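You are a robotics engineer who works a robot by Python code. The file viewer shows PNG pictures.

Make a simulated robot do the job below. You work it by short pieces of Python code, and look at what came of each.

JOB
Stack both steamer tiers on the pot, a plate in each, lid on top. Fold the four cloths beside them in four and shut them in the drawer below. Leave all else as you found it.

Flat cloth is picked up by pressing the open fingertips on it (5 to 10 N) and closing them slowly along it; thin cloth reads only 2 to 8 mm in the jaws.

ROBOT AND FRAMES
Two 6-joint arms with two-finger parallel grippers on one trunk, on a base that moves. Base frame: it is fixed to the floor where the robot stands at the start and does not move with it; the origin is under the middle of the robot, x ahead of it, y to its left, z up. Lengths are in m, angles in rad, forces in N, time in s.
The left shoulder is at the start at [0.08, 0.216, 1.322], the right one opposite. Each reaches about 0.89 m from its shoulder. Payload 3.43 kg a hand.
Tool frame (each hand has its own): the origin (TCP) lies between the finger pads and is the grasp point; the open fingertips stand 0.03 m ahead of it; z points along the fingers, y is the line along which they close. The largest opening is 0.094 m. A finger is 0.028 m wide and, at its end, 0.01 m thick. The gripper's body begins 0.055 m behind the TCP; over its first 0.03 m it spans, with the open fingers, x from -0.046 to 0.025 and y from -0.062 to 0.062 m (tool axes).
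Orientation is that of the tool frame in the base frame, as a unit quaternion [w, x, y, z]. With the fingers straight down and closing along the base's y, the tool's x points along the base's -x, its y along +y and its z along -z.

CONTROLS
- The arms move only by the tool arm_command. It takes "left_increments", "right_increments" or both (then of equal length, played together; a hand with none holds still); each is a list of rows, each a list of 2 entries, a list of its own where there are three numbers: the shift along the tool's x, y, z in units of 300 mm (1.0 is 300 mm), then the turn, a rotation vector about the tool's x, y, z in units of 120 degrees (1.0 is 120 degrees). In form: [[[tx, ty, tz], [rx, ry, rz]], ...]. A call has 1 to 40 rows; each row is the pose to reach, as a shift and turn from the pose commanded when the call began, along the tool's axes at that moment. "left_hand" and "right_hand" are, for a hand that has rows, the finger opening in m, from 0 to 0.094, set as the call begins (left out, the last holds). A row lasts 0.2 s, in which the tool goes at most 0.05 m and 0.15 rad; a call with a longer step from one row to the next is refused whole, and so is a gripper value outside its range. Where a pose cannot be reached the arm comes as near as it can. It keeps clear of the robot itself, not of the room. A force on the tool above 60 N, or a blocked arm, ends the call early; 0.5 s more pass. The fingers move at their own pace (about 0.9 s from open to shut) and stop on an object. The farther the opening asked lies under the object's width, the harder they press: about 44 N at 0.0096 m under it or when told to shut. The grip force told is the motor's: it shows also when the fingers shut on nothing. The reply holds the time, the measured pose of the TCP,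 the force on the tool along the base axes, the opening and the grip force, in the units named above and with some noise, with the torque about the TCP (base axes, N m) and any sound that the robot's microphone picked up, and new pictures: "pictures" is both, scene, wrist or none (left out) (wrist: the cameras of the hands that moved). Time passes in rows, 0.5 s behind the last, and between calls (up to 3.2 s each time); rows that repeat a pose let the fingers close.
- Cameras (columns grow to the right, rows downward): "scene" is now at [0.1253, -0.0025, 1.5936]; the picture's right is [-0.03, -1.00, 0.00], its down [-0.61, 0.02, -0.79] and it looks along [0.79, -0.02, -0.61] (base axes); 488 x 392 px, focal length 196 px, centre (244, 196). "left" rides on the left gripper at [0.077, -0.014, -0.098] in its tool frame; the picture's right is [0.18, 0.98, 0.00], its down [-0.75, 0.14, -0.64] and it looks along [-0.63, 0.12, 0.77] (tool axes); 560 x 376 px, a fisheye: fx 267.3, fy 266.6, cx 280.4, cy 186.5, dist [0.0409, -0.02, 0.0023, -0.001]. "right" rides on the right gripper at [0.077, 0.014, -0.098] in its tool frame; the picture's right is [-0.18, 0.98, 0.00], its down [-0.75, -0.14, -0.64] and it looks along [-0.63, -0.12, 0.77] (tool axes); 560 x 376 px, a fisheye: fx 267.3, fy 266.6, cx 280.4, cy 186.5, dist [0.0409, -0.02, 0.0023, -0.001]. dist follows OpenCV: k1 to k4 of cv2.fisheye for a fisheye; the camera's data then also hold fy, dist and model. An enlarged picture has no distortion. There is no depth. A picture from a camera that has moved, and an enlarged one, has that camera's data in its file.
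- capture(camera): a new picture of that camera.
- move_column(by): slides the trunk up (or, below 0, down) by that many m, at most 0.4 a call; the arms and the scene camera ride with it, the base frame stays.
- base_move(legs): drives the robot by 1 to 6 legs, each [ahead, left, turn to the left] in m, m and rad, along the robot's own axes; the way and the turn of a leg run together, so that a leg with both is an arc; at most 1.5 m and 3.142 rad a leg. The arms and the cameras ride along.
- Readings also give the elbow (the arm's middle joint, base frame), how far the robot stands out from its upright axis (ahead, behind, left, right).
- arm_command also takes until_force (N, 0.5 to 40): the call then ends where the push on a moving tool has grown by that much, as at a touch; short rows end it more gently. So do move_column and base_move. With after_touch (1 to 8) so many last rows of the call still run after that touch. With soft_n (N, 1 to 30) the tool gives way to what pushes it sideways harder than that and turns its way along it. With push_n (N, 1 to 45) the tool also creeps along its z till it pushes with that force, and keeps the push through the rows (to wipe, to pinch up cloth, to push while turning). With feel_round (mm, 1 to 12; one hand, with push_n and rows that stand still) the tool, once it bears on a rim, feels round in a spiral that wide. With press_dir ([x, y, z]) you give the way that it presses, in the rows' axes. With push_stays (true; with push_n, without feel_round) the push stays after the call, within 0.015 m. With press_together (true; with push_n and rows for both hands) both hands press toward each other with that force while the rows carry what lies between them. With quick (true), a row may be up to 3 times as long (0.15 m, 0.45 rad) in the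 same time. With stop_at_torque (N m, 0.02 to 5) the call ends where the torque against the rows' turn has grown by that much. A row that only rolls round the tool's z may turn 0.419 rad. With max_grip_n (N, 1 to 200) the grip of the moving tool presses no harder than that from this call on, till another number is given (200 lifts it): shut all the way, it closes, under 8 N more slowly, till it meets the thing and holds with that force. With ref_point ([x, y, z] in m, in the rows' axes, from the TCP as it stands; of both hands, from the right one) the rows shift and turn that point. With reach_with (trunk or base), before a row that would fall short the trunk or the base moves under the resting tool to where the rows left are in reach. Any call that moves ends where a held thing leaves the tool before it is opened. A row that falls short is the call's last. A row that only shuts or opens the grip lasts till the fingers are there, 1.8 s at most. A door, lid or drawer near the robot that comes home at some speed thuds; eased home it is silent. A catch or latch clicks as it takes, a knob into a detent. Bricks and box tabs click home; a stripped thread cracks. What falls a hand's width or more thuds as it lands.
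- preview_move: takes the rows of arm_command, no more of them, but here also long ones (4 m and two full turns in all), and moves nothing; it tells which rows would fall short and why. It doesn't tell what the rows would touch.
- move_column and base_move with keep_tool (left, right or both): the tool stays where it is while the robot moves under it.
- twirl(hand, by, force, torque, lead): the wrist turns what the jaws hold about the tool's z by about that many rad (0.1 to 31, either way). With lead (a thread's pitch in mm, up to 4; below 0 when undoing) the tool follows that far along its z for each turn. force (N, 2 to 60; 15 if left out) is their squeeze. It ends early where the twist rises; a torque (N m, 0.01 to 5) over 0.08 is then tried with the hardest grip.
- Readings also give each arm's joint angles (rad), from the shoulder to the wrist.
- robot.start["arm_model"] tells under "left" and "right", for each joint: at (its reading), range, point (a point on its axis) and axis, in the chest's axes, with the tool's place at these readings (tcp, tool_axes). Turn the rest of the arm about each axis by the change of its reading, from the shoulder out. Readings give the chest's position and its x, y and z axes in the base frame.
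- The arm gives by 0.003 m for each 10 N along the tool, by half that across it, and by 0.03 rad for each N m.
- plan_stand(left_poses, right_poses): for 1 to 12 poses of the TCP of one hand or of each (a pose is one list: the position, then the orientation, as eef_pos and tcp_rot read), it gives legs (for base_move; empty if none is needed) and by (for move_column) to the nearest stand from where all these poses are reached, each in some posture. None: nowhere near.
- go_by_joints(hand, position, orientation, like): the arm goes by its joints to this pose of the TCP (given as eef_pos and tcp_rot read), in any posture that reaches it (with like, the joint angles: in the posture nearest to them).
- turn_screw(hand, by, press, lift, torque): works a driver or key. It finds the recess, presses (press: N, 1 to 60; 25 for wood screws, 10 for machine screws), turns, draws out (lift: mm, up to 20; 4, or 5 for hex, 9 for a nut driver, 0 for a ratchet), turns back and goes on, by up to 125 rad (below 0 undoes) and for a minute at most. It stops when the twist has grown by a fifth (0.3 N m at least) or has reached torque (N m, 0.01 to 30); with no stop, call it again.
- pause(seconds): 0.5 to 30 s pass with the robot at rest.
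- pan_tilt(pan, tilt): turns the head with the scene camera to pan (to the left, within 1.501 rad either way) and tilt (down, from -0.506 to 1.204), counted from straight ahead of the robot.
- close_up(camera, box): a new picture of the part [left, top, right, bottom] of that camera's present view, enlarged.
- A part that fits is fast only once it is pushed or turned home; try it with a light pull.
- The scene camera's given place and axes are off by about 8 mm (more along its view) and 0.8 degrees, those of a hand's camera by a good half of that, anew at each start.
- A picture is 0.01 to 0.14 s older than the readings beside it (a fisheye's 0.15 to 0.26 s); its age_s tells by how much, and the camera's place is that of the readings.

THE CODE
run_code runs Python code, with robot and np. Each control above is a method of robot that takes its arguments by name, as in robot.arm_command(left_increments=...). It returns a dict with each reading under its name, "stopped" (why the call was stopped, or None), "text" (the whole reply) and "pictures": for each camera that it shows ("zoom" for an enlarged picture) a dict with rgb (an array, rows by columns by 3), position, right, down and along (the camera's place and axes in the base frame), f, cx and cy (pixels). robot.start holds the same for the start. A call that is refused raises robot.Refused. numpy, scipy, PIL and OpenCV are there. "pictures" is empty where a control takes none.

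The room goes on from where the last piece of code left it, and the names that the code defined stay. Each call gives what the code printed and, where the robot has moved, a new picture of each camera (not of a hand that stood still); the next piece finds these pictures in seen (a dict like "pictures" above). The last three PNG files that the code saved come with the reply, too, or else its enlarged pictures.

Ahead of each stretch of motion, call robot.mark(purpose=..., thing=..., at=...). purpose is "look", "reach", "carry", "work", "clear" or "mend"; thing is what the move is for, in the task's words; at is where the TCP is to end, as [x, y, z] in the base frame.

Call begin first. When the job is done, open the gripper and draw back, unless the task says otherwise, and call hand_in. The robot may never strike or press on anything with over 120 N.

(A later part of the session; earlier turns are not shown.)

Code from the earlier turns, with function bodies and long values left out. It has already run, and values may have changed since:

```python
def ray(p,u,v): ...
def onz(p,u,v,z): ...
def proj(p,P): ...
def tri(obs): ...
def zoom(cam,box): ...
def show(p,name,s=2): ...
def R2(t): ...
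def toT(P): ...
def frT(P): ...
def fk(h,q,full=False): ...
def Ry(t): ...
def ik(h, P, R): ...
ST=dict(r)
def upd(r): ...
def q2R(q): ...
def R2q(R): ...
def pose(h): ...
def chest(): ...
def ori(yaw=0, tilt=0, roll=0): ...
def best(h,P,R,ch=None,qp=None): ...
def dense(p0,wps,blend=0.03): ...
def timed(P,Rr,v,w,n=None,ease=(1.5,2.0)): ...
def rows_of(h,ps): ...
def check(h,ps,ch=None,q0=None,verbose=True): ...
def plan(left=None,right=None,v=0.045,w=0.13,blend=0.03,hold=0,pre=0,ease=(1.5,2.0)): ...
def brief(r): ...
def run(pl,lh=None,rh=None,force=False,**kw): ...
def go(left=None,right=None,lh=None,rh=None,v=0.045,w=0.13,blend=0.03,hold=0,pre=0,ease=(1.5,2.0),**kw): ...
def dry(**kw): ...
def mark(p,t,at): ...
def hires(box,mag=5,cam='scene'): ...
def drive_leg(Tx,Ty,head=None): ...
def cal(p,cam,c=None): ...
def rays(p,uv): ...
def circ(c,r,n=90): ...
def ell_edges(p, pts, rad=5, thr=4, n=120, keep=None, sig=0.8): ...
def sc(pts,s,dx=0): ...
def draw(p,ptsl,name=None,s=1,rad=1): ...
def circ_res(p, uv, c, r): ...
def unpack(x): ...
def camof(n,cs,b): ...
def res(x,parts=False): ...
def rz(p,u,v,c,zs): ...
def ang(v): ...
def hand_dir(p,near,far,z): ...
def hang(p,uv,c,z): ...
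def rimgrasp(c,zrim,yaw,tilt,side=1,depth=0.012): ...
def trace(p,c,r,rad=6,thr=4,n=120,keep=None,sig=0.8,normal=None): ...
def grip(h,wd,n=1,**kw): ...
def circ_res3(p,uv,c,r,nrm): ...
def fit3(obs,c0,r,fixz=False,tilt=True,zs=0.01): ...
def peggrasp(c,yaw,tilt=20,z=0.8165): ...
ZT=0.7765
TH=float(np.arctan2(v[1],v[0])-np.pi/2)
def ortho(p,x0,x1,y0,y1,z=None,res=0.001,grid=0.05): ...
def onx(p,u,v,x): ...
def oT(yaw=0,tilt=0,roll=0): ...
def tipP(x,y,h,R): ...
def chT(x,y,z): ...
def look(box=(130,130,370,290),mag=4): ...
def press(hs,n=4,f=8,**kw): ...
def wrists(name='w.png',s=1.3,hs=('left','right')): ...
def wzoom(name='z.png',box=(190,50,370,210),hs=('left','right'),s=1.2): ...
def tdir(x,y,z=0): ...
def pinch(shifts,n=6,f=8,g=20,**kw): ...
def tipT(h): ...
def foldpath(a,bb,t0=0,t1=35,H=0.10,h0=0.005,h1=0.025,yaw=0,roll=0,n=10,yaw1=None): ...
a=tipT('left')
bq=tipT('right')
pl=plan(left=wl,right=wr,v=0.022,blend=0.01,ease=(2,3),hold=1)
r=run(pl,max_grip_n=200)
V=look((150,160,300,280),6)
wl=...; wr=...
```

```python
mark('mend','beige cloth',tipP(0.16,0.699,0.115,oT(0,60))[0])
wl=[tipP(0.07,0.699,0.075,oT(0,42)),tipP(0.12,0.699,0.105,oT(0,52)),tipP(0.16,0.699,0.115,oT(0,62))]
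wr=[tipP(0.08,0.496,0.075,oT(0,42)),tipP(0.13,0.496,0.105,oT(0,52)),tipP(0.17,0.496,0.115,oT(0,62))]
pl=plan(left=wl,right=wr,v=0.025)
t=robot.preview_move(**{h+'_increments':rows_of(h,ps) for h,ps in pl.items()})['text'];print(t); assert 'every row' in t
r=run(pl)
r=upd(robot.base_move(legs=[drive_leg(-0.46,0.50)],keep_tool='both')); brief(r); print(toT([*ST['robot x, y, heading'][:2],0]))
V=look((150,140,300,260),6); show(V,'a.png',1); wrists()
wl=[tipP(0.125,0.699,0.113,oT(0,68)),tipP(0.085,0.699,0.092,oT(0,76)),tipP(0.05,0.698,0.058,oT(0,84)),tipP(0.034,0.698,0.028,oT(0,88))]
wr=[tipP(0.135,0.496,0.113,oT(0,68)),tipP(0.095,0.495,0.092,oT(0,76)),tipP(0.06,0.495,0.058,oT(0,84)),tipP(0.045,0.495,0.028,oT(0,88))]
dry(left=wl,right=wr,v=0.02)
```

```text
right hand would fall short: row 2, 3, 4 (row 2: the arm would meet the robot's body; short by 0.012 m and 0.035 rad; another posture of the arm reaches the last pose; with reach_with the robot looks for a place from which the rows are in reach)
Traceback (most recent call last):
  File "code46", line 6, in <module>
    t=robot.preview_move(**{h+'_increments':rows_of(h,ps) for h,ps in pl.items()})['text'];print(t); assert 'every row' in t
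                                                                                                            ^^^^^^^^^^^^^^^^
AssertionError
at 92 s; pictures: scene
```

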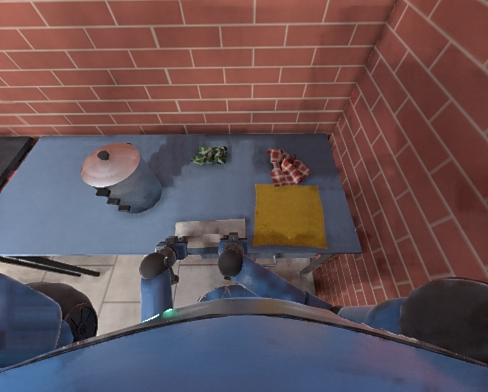

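```python
r=upd(robot.base_move(legs=[drive_leg(-0.47,0.52)],keep_tool='both')); brief(r); print(toT([*ST['robot x, y, heading'][:2],0]))
pl=plan(left=wl,right=wr,v=0.025)
def ok(pl):
    t=robot.preview_move(**{h+'_increments':rows_of(h,ps) for h,ps in pl.items()})['text']
    if 'every row' not in t: print(t); raise Exception('short')
    return pl
r=run(ok(pl))
V=look((150,140,300,260),6); show(V,'a.png',1); wrists()
wl=[tipP(0.125,0.699,0.113,oT(0,68)),tipP(0.085,0.699,0.092,oT(0,76)),tipP(0.05,0.698,0.058,oT(0,84)),tipP(0.034,0.698,0.028,oT(0,88))]
wr=[tipP(0.135,0.496,0.113,oT(0,68)),tipP(0.095,0.495,0.092,oT(0,76)),tipP(0.06,0.495,0.058,oT(0,84)),tipP(0.045,0.495,0.028,oT(0,88))]
dry(left=wl,right=wr,v=0.02)
```

```text
t=95.9 stopped=None
 left P=[0.954  0.073  0.8237] T=[0.028  0.6993 0.8237] z=[ 0.563 -0.077 -0.823] F=[-1.5, -3.9, 1.0] M=[-0.46, 0.05, -0.3] w=0.0023 g=43.5
 right P=[ 0.9354 -0.1324  0.8214] T=[0.0385 0.4934 0.8214] z=[ 0.566 -0.075 -0.821] F=[1.6, 7.4, 2.0] M=[-0.05, 0.39, -0.23] w=0.0023 g=40.1 
 chest z 1.3194 
[-0.468   0.5188  0.    ]
left rows 8 min margin 0.541 at 2, max joint step 0.12 end q [-0.11 -0.03  0.    1.86 -0.14 -0.76  0.15]
right rows 8 min margin 0.719 at 2, max joint step 0.11 end q [-0.5   0.13  0.    1.68 -0.59 -0.87  0.65]
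t=98.0 stopped=None
 left P=[1.0581 0.0584 0.9058] T=[0.1331 0.6995 0.9058] z=[ 0.873 -0.126 -0.471] F=[0.8, 0.9, 0.7] M=[-0.35, 0.08, -0.19] w=0.0023 g=43.9
 right P=[ 1.0395 -0.1435  0.906 ] T=[0.1431 0.497  0.906 ] z=[ 0.874 -0.123 -0.471] F=[1.7, 1.4, 0.2] M=[-0.16, 0.22, -0.01] w=0.0023 g=40.3 
 chest z 1.3194 ["left joints allow a turn about the tool's z of: [3.142, -2.793]", "right joints allow a turn about the tool's z of: [2.269, -3.665]"]
left rows 11 min margin 0.260 at 10, max joint step 0.67 end q [-0.2  -0.35  0.    1.54 -2.6  -0.39  2.64]
right rows 11 min margin 0.830 at 2, max joint step 0.19 end q [-0.76 -0.13  0.    1.37 -1.86 -0.81  2.01]
every row is in reach
at 98 s; pictures: scene, right, left, a.png, w.png
```

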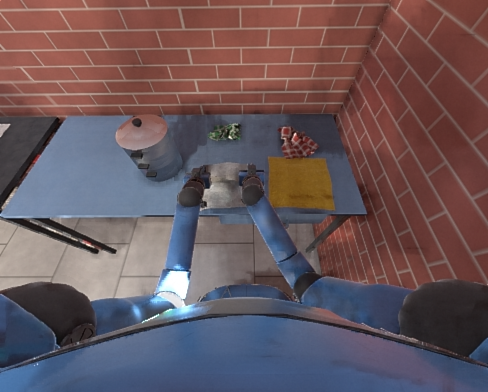

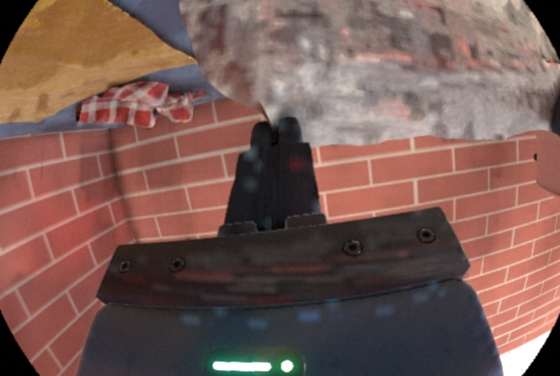

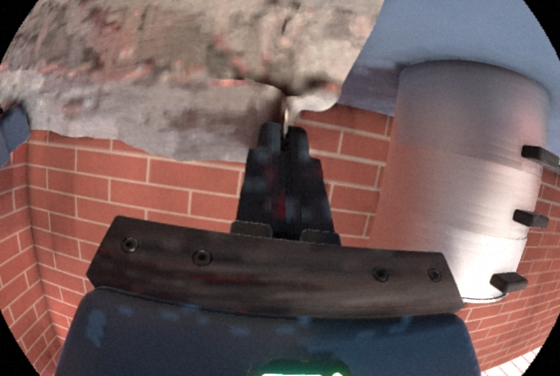

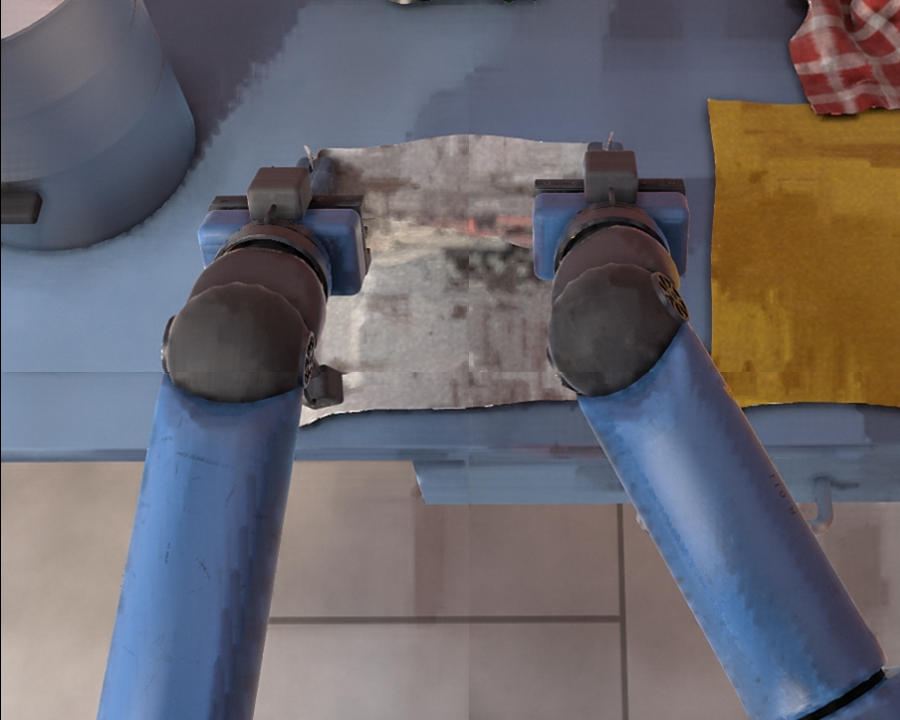

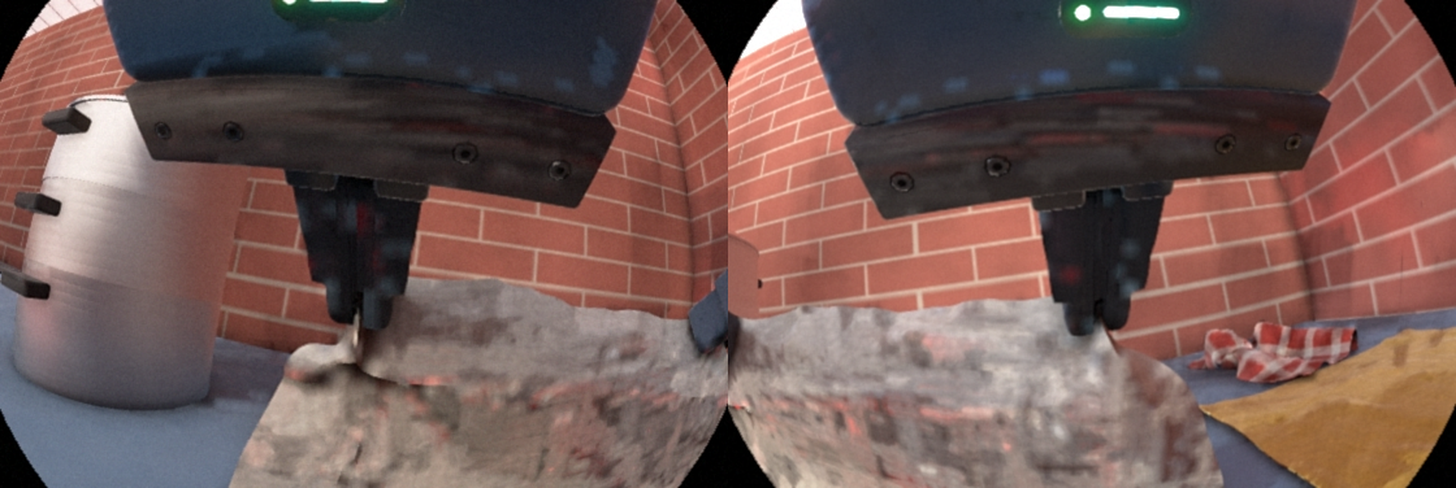

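```python
wl=[tipP(0.125,0.698,0.113,oT(0,66)),tipP(0.085,0.697,0.092,oT(0,72)),tipP(0.05,0.696,0.058,oT(0,77)),tipP(0.032,0.696,0.030,oT(0,80))]
wr=[tipP(0.135,0.497,0.113,oT(0,66)),tipP(0.095,0.497,0.092,oT(0,72)),tipP(0.06,0.497,0.058,oT(0,77)),tipP(0.043,0.497,0.030,oT(0,80))]
mark('work','beige cloth',wl[-1][0])
r=run(ok(plan(left=wl,right=wr,v=0.02,hold=1)))
V=look((160,150,290,240),6); show(V,'a.png',1.3); wrists(); show(ortho(V,-0.06,0.22,0.38,0.80,z=ZT+0.008,res=0.0005,grid=0.02),'b.png',1)
```

```text
left rows 12 min margin 0.639 at 3, max joint step 0.50 end q [-0.21 -0.39  0.    1.69 -1.99 -0.22  2.03]
right rows 12 min margin 0.814 at 3, max joint step 0.14 end q [-0.76 -0.17  0.    1.51 -1.55 -0.75  1.71]
t=101.1 stopped=None
 left P=[0.9282 0.0726 0.8118] T=[0.0025 0.6953 0.8118] z=[ 0.974 -0.139 -0.177] F=[3.5, 0.7, 2.4] M=[-0.08, 0.22, 0.01] w=0.0023 g=43.9
 right P=[ 0.9113 -0.1259  0.8118] T=[0.0137 0.4964 0.8118] z=[ 0.975 -0.139 -0.173] F=[4.4, 0.1, 1.6] M=[0.1, 0.32, 0.2] w=0.0023 g=40.7 
 chest z 1.3194 ["left joints allow a turn about the tool's z of: [5.061, -0.873]", "right joints allow a turn about the tool's z of: [1.222, -4.712]"]
at 101 s; pictures: scene, right, left, a.png, w.png, b.png
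```

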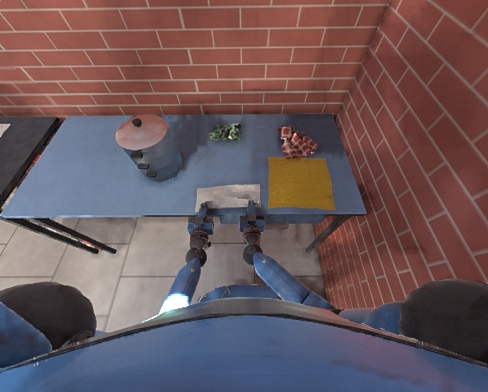

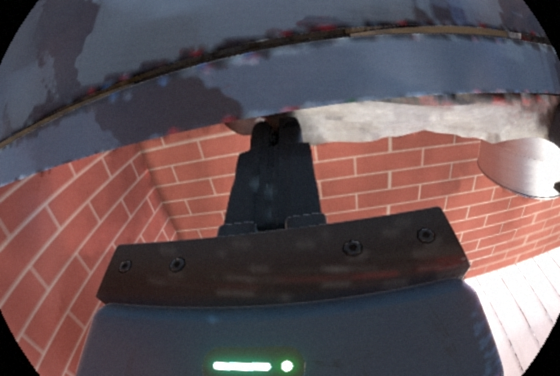

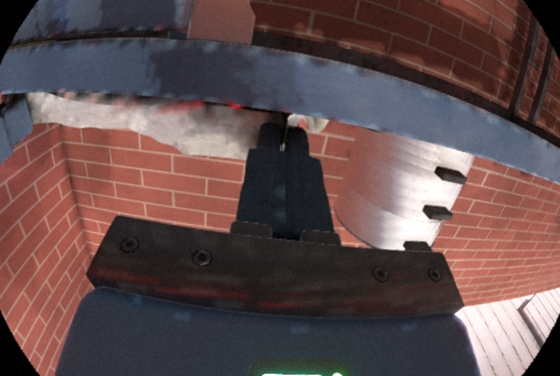

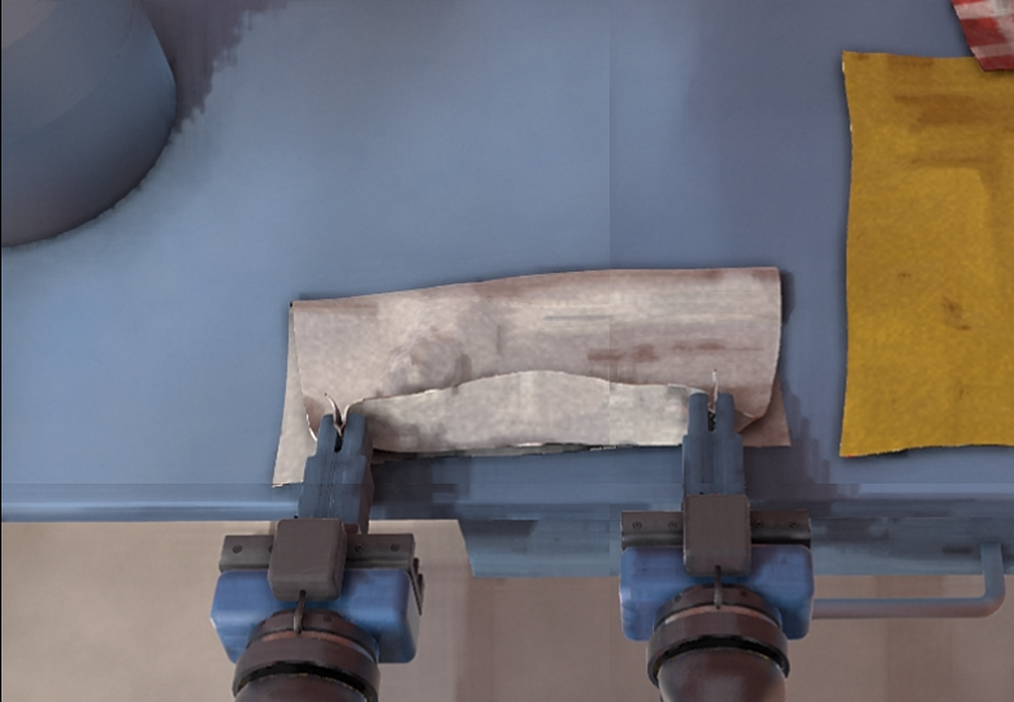

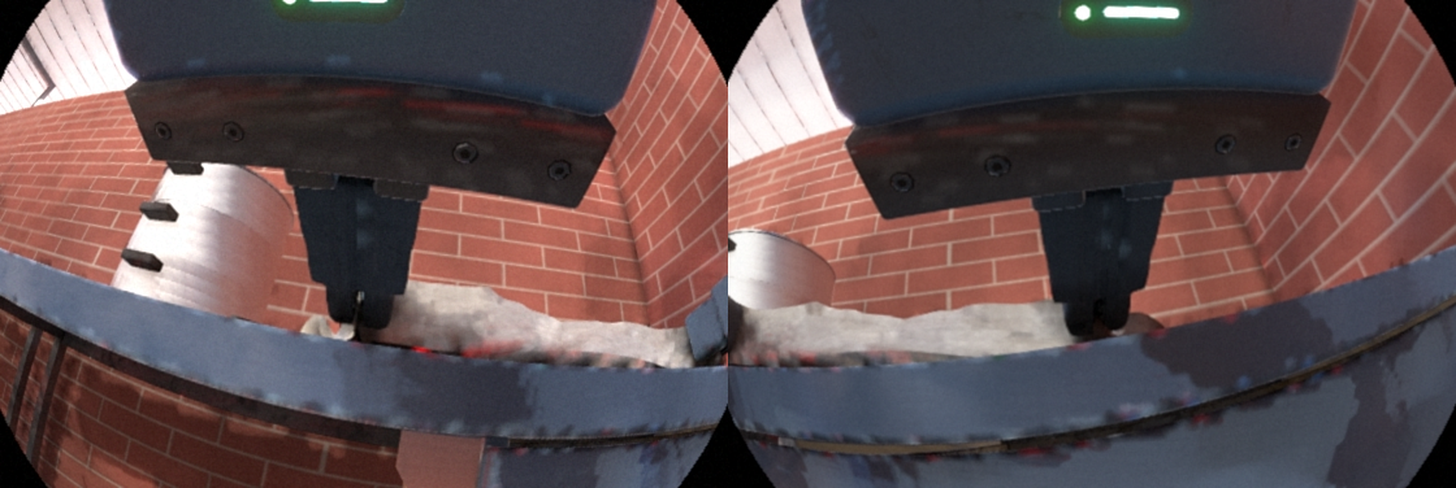

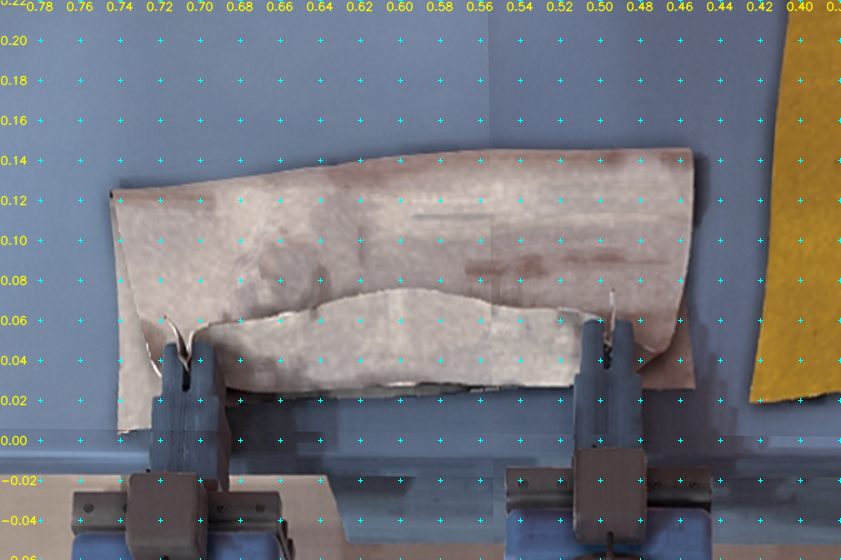

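```python
def lay(x0,y,dx):
    return [tipP(x0+0.012,y,0.06,oT(0,78)),tipP(0.10+dx,y,0.108,oT(0,74)),tipP(0.16+dx,y,0.134,oT(0,70))],[tipP(0.125+dx,y,0.122,oT(0,75)),tipP(0.095+dx,y,0.098,oT(0,80)),tipP(0.071+dx,y,0.064,oT(0,85)),tipP(0.058+dx,y,0.032,oT(0,88))]
l1,l2=lay(0.032,0.698,0.0); r1,r2=lay(0.043,0.496,0.018)
mark('mend','beige cloth',l2[-1][0])
pl=plan(left=l1+l2,right=r1+r2,v=0.022,blend=0.008,hold=1)
r=run(ok(pl))
V=look((160,150,290,240),6); show(V,'a.png',1.3); show(ortho(V,-0.06,0.22,0.38,0.80,z=ZT+0.008,res=0.0005,grid=0.02),'b.png',1)
```

```text
left rows 18 min margin 0.244 at 16, max joint step 0.79 end q [-0.18 -0.3   0.    1.52 -2.62 -0.36  2.65]
right rows 18 min margin 0.847 at 5, max joint step 0.20 end q [-0.69 -0.07  0.    1.32 -1.89 -0.74  2.02]
t=105.3 stopped=None
 left P=[0.9537 0.0712 0.81  ] T=[0.028  0.6975 0.81  ] z=[ 0.99  -0.137 -0.032] F=[1.9, 0.7, 1.8] M=[-0.12, 0.04, -0.13] w=0.0023 g=44.0
 right P=[ 0.9434 -0.1308  0.8095] T=[0.0462 0.4961 0.8095] z=[ 0.99  -0.135 -0.036] F=[5.5, 1.7, 0.9] M=[0.18, 0.09, 0.08] w=0.0023 g=40.8 
 chest z 1.3194 ["left joints allow a turn about the tool's z of: [5.585, -0.349]", "right joints allow a turn about the tool's z of: [0.873, -5.061]"]
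at 106 s; pictures: scene, right, left, a.png, b.png
```

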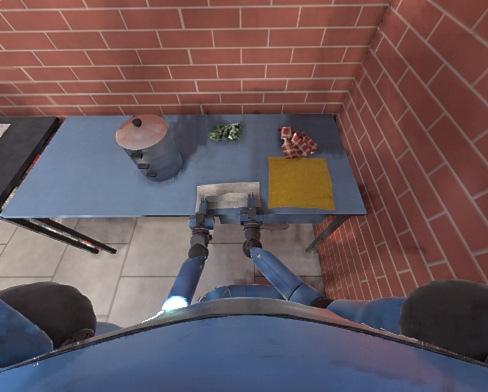

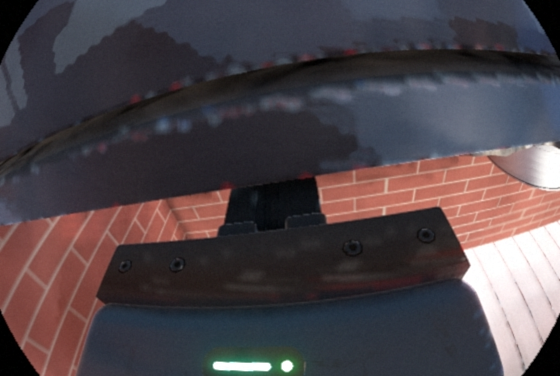

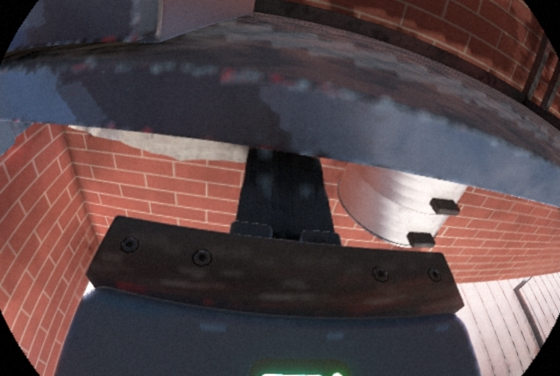

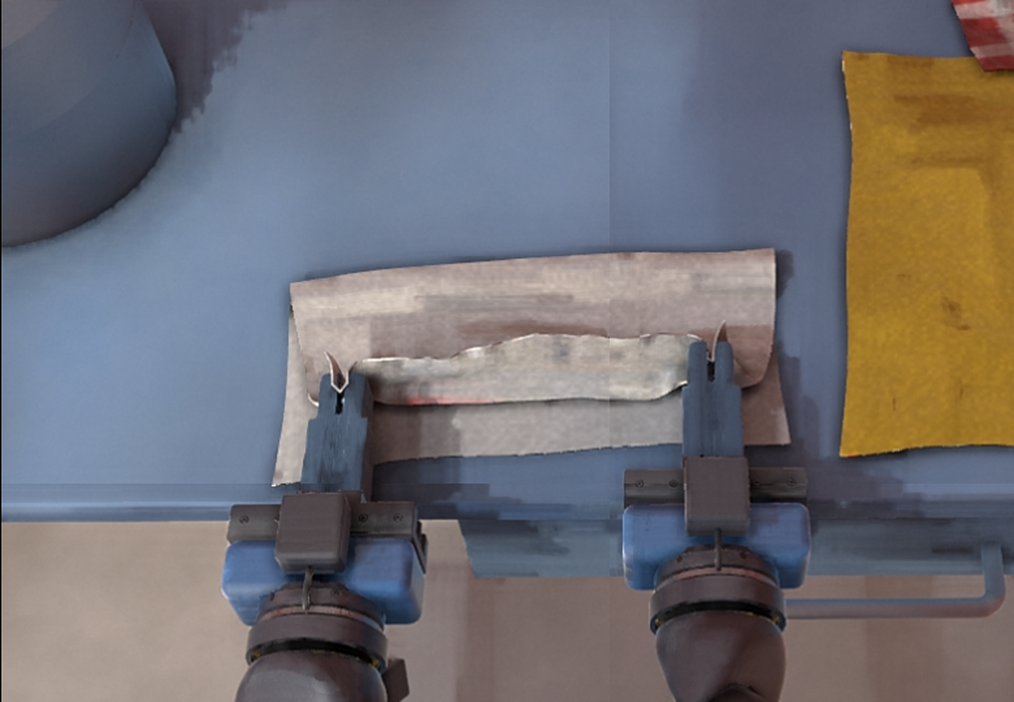

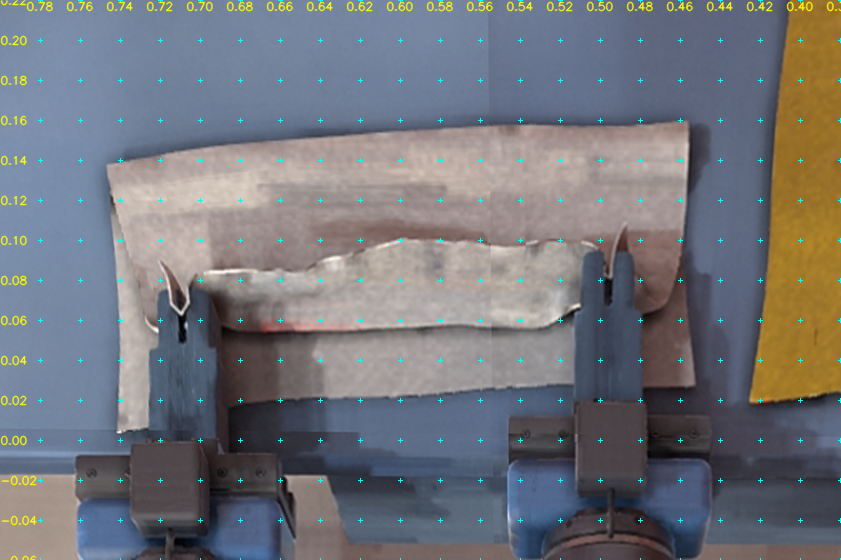

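```python
def off(h,dx=0,dy=0,dz=0,R=None):
    P,R0=pose(h); return (P+tdir(dx,dy,dz),R0 if R is None else R)
mark('clear','beige cloth',off('left',-0.08,0,0.01)[0])
r=go(left=[off('left',-0.08,0,0.01)],right=[off('right',-0.09,0,0.01)],lh=0.03,rh=0.03,v=0.018,ease=(5,2))
V=look((160,150,290,240),6); show(V,'a.png',1.3); show(ortho(V,-0.06,0.22,0.38,0.80,z=ZT+0.008,res=0.0005,grid=0.02),'b.png',1)
```

```text
left rows 9 min margin 0.267 at 0, max joint step 0.04 end q [-0.29 -0.5   0.    1.68 -2.43 -0.46  2.5 ]
right rows 9 min margin 0.897 at 8, max joint step 0.05 end q [-0.94 -0.25  0.    1.52 -1.75 -0.95  1.92]
t=107.9 stopped=None
 left P=[0.8746 0.0828 0.8189] T=[-0.052   0.6979  0.8189] z=[ 0.99  -0.137 -0.035] F=[2.5, 1.5, 0.8] M=[-0.13, 0.11, -0.16] w=0.0304 g=0.0
 right P=[ 0.8539 -0.1181  0.8188] T=[-0.0442  0.4961  0.8188] z=[ 0.989 -0.144 -0.037] F=[2.6, 0.5, 1.5] M=[0.12, 0.28, 0.07] w=0.0304 g=0.1 
 chest z 1.3194 ["left joints allow a turn about the tool's z of: [5.411, -0.524]", "right joints allow a turn about the tool's z of: [1.047, -4.887]"]
at 108 s; pictures: scene, right, left, a.png, b.png
```

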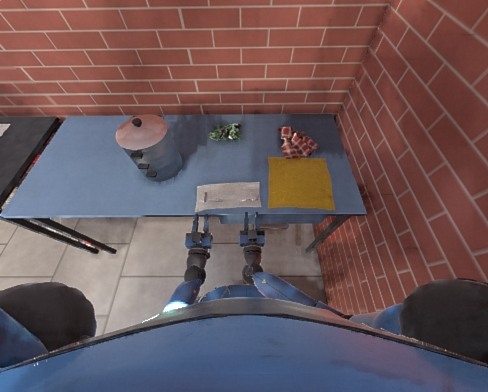

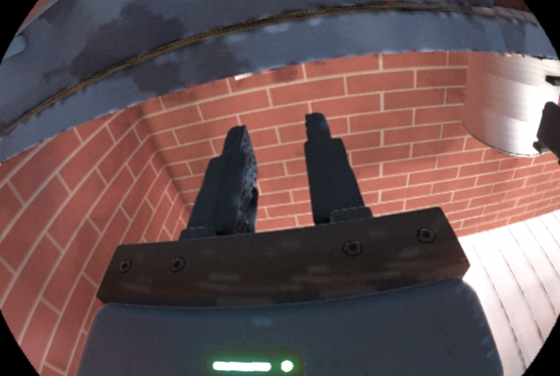

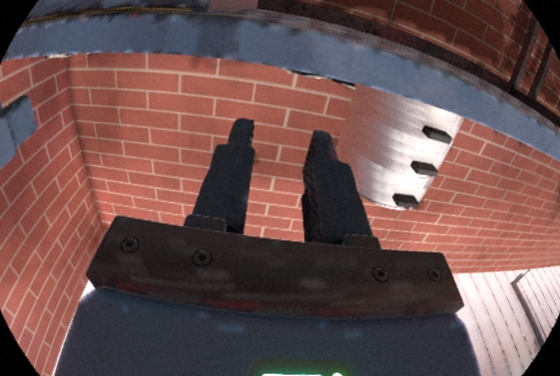

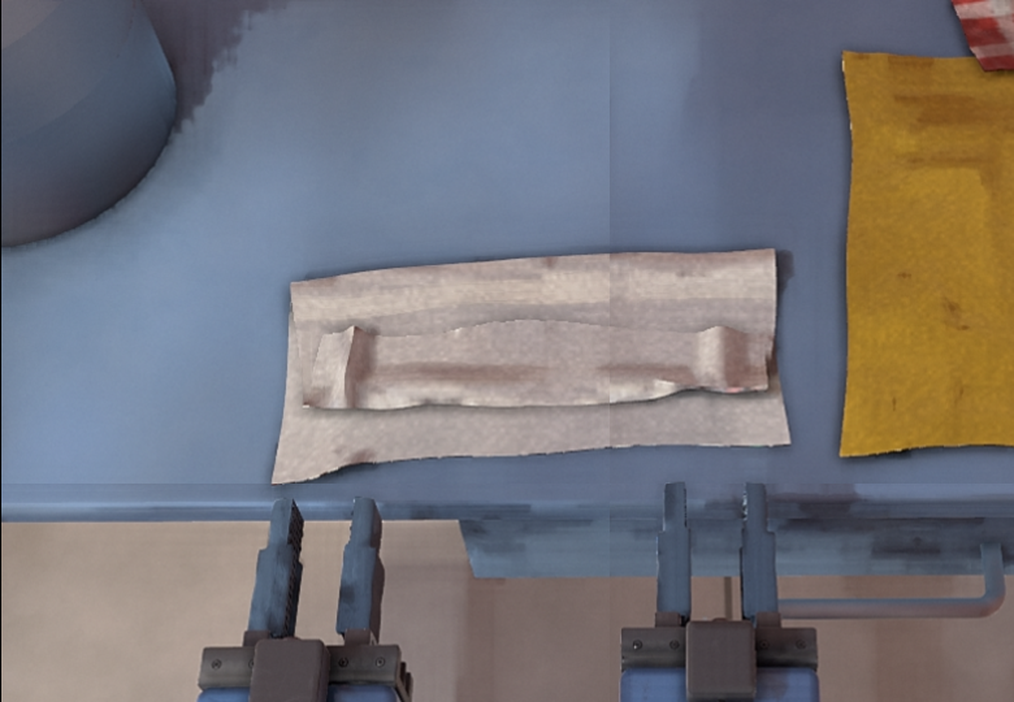

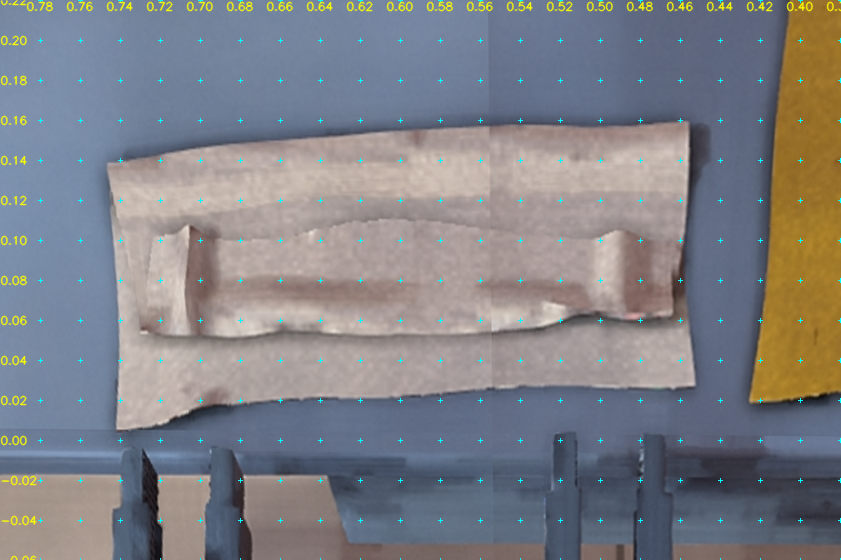

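```python
VB1=V
def cornP(x,y,h,R):
    # lowest corner of the fingertip (tool +x side) at x,y,h
    s=1 if R[2,0]<0 else -1
    return (frT([x,y,ZT+h])-0.03*R[:,2]-s*0.014*R[:,0]*(abs(R[2,0])>0.02),R)
Rb=oT(0,18)
el=cornP(0.108,0.705,0.032,Rb); er=cornP(0.108,0.493,0.032,Rb)
wl=[tipP(0.0,0.70,0.09,oT(0,62)),tipP(0.08,0.703,0.08,oT(0,30)),el]; wr=[tipP(0.0,0.495,0.09,oT(0,62)),tipP(0.08,0.494,0.08,oT(0,30)),er]
mark('mend','beige cloth',el[0])
r=run(ok(plan(left=wl,right=wr,v=0.04,w=0.11,hold=1)),lh=0.0,rh=0.0)
ZZ=wzoom(box=(180,20,380,170),s=1.3)
V=look((180,165,275,220),6); show(V,'a.png',2)
```

```text
left rows 14 min margin 0.399 at 5, max joint step 0.86 end q [-0.07  0.25  0.    1.63 -0.02 -1.57  0.07]
right rows 14 min margin 0.464 at 11, max joint step 0.24 end q [-0.41  0.35  0.    1.48 -0.12 -1.54  0.39]
t=111.4 stopped=None
 left P=[1.0379 0.0671 0.8426] T=[0.1119 0.7053 0.8426] z=[ 0.312 -0.04  -0.949] F=[1.6, 1.4, 0.8] M=[-0.18, 0.26, -0.06] w=0.0000 g=30.6
 right P=[ 1.0078 -0.1428  0.842 ] T=[0.1116 0.4932 0.842 ] z=[ 0.308 -0.045 -0.95 ] F=[2.1, 0.1, 0.4] M=[0.01, 0.46, -0.01] w=0.0000 g=31.5 
 chest z 1.3194 ["left joints allow a turn about the tool's z of: [2.967, -2.793]", "right joints allow a turn about the tool's z of: [2.618, -3.316]"]
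at 111 s; pictures: scene, right, left, z.png, a.png
```

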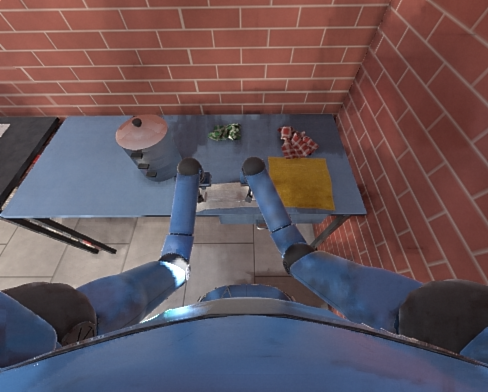

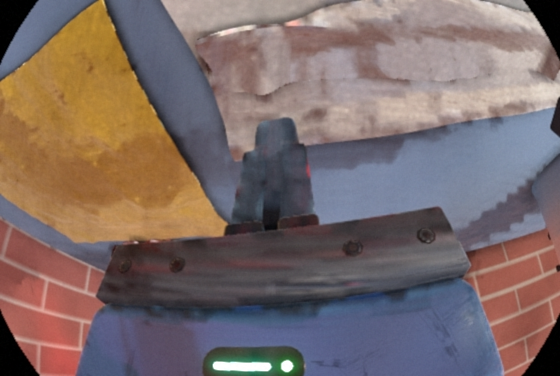

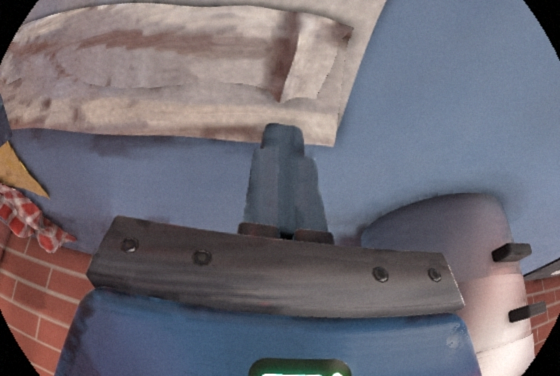

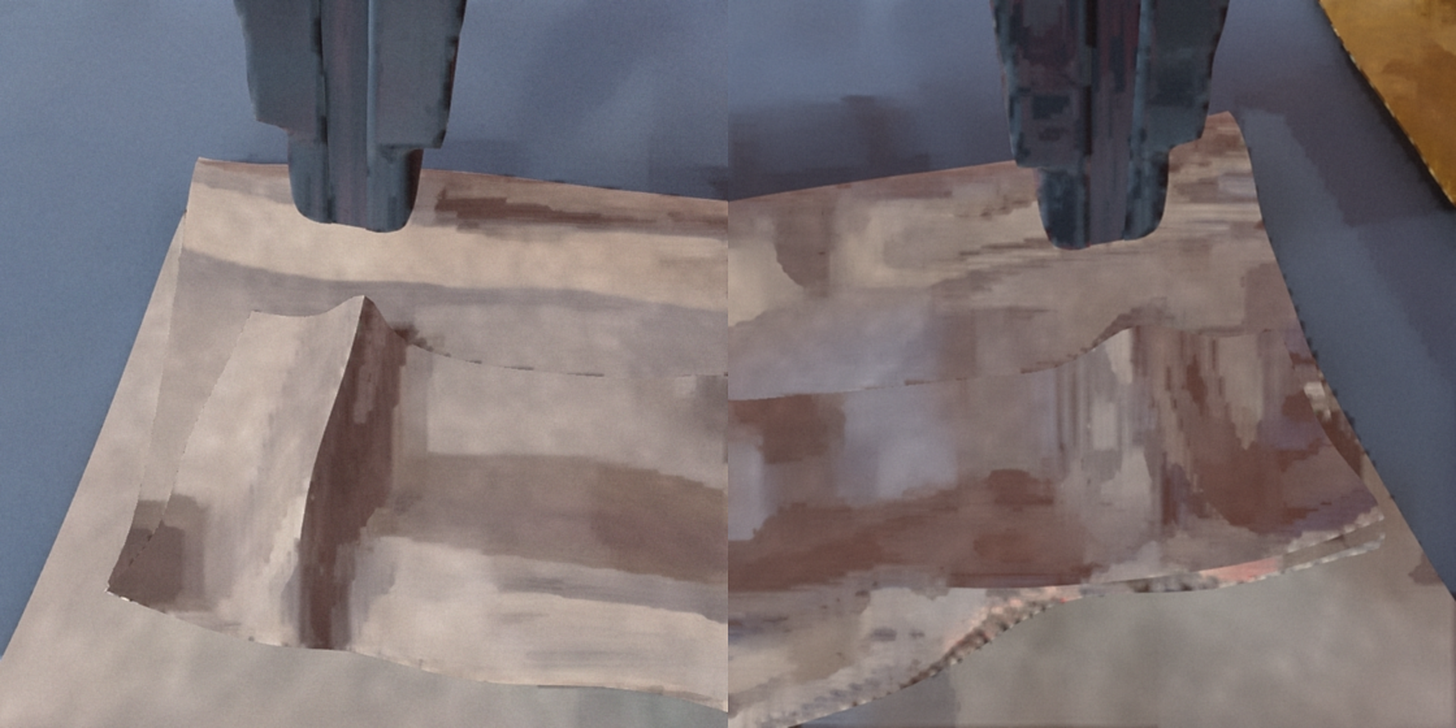

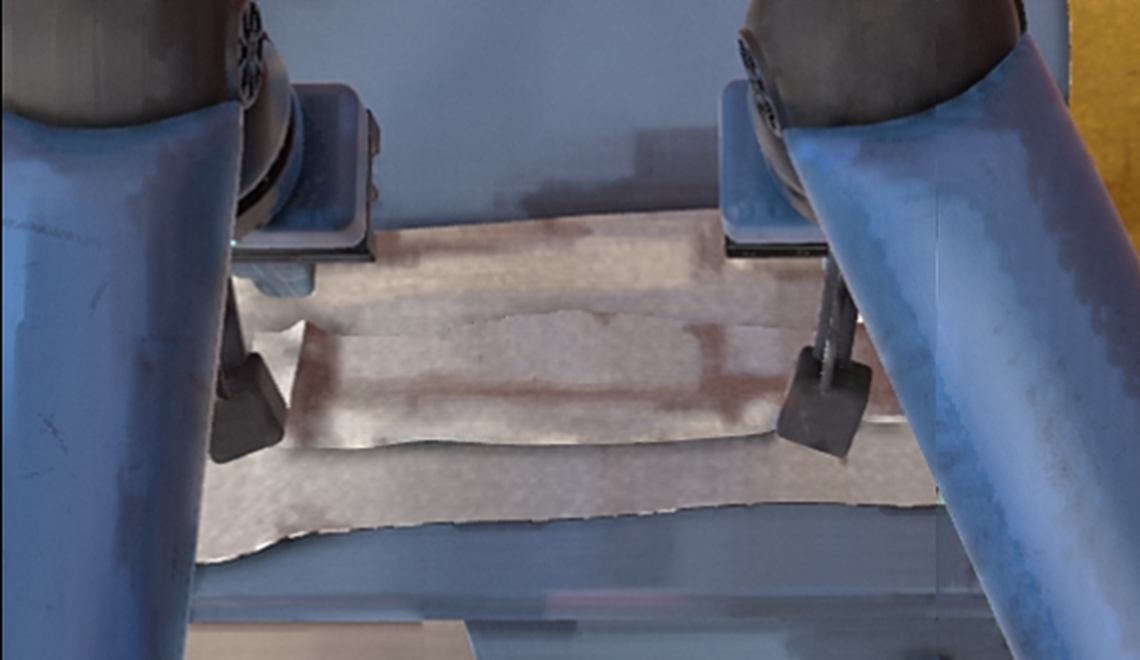

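```python
def unrot(u,v,s,dx=0,W=560,H=560): return (W-1-((u-dx+0.5)/s-0.5),H-1-((v+0.5)/s-0.5))
WW=wrists('w.png',1.6)
for n,(i,u,v,U,Vv) in dict(ridgeL=(0,363,296,355,325),cornerL=(0,252,311,322,335),foldL=(0,200,157,290,283),ridgeR=(1,1130,327,722,326),foldR=(1,1228,112,774,249),uturnL=(0,108,590,302,405)).items():
    uv=unrot(u,v,1.3,728*i)
    X,e=tri([(ZZ[i],*uv),(VB1,U/1.3,Vv/1.3)]); print(n,toT(X)-[0,0,ZT],np.round(e,4),[toT(onz(ZZ[i],*uv,ZT+h))[:2] for h in(0.005,0.01,0.015)])
a=cal(zoom('right',[470,30,560,130]),'right'); show(np.rot90(a['rgb'],2),'a.png',1.3); ZRx=a
```

```text
ridgeL [0.1022 0.7026 0.0173] [0.0001 0.0001] [array([0.1123, 0.7036]), array([0.1082, 0.7032]), array([0.1041, 0.7028])]
cornerL [0.0976 0.722  0.0138] [0.0001 0.0001] [array([0.1042, 0.7239]), array([0.1005, 0.7228]), array([0.0967, 0.7216])]
foldL [0.1333 0.7442 0.015 ] [0.0004 0.0004] [array([0.144, 0.748]), array([0.1386, 0.7459]), array([0.1333, 0.7438])]
ridgeR [0.1064 0.4881 0.0046] [0.0005 0.0005] [array([0.1058, 0.4878]), array([0.1019, 0.4885]), array([0.098 , 0.4892])]
foldR [0.151  0.4554 0.0179] [0.0016 0.0016] [array([0.1654, 0.4487]), array([0.1593, 0.4509]), array([0.1531, 0.4531])]
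uturnL [0.0496 0.7274 0.0171] [0.0002 0.0002] [array([0.054 , 0.7306]), array([0.0522, 0.7292]), array([0.0503, 0.7278])]
at 111 s; pictures: w.png, a.png
```

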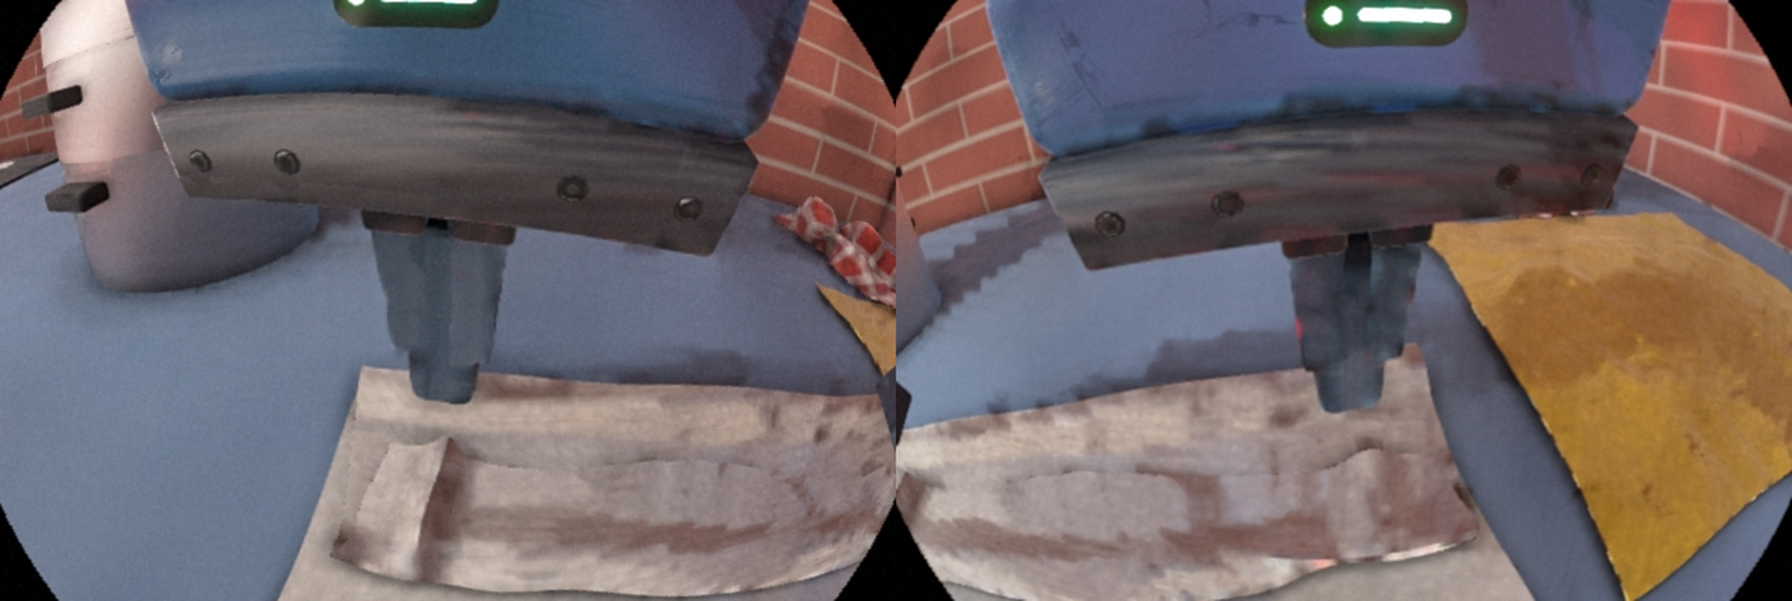

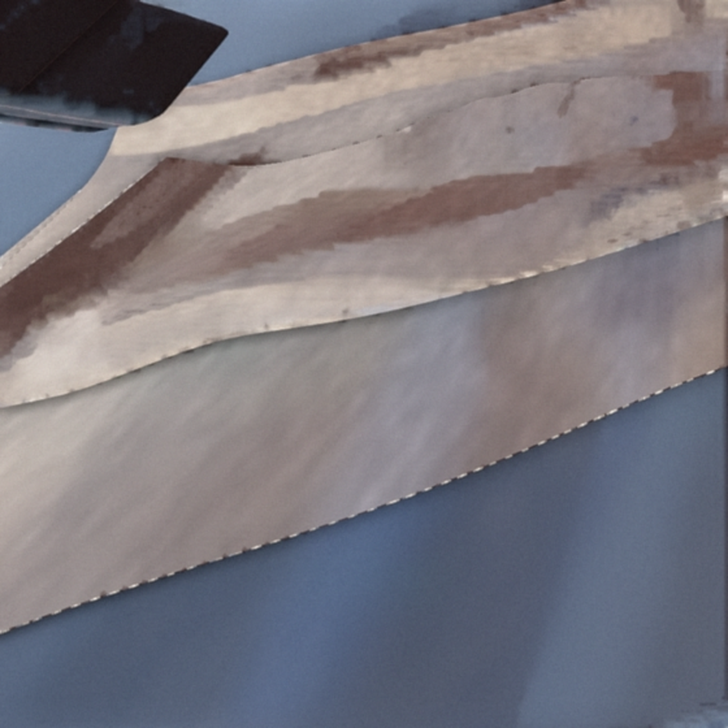

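```python
X,e=tri([(ZZ[0],*unrot(363,296,1.3)),(ZRx,*unrot(163,156,1.3))]); print(toT(X)-[0,0,ZT],e)
# flat edge of the strip: point in left view, find height where it meets the edge seen from the right
pts=np.array([toT(onz(ZRx,*unrot(u,v,1.3),ZT+0.006)) for u,v in[(260,166),(330,152),(410,128)]])
for h in(0.002,0.004,0.006,0.008,0.010):
    A=np.array([toT(onz(ZRx,*unrot(u,v,1.3),ZT+h))[:2] for u,v in[(260,166),(330,152),(410,128)]])
    B=np.array([toT(onz(ZZ[0],*unrot(u,v,1.3),ZT+h))[:2] for u,v in[(480,363),(580,374),(700,377)]])
    print(h,A.round(4).tolist(),B.round(4).tolist())
```

```text
[0.0995 0.7025 0.0189] [0.0010568276927924599, 0.00105682769279293]
0.002 [[0.1006, 0.6902], [0.1009, 0.6697], [0.1045, 0.6473]] [[0.1041, 0.6797], [0.1057, 0.661], [0.1098, 0.6385]]
0.004 [[0.0992, 0.6875], [0.0995, 0.6673], [0.103, 0.6452]] [[0.1027, 0.6799], [0.1042, 0.6615], [0.1082, 0.6393]]
0.006 [[0.0978, 0.6847], [0.0981, 0.6648], [0.1015, 0.6431]] [[0.1012, 0.6801], [0.1027, 0.662], [0.1066, 0.6401]]
0.008 [[0.0963, 0.682], [0.0966, 0.6624], [0.1001, 0.641]] [[0.0997, 0.6803], [0.1012, 0.6625], [0.1051, 0.6409]]
0.01 [[0.0949, 0.6792], [0.0952, 0.6599], [0.0986, 0.6389]] [[0.0982, 0.6805], [0.0997, 0.663], [0.1035, 0.6418]]
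at 111 s; pictures: none, as the robot has not moved
```

```python
wl=[cornP(0.111,0.703,0.0085,Rb),cornP(0.06,0.703,0.0085,Rb)]; wr=[cornP(0.112,0.489,0.008,Rb),cornP(0.06,0.489,0.008,Rb)]
mark('mend','beige cloth',cornP(0.0,0.703,0.0085,Rb)[0])
r=go(left=wl,right=wr,v=0.01,blend=0.002,ease=(1,1.5),hold=1)
wrists('w.png',1.5); V=look((180,165,275,220),6); show(V,'a.png',2)
```

```text
left rows 10 min margin 0.458 at 0, max joint step 0.04 end q [-0.09  0.11  0.    1.74 -0.03 -1.54  0.08]
right rows 10 min margin 0.477 at 8, max joint step 0.04 end q [-0.44  0.22  0.    1.6  -0.13 -1.53  0.43]
t=113.5 stopped=None
 left P=[0.9907 0.0719 0.8171] T=[0.0645 0.7034 0.8171] z=[ 0.302 -0.039 -0.952] F=[1.2, -0.3, 1.3] M=[0.05, 0.17, 0.18] w=0.0000 g=31.6
 right P=[ 0.9612 -0.1399  0.8174] T=[0.0651 0.4896 0.8174] z=[ 0.309 -0.046 -0.95 ] F=[0.7, 1.3, -0.6] M=[-0.01, 0.19, -0.05] w=0.0000 g=30.9 
 chest z 1.3194 ["left joints allow a turn about the tool's z of: [2.967, -2.793]", "right joints allow a turn about the tool's z of: [2.443, -3.316]"]
at 114 s; pictures: scene, right, left, w.png, a.png
```

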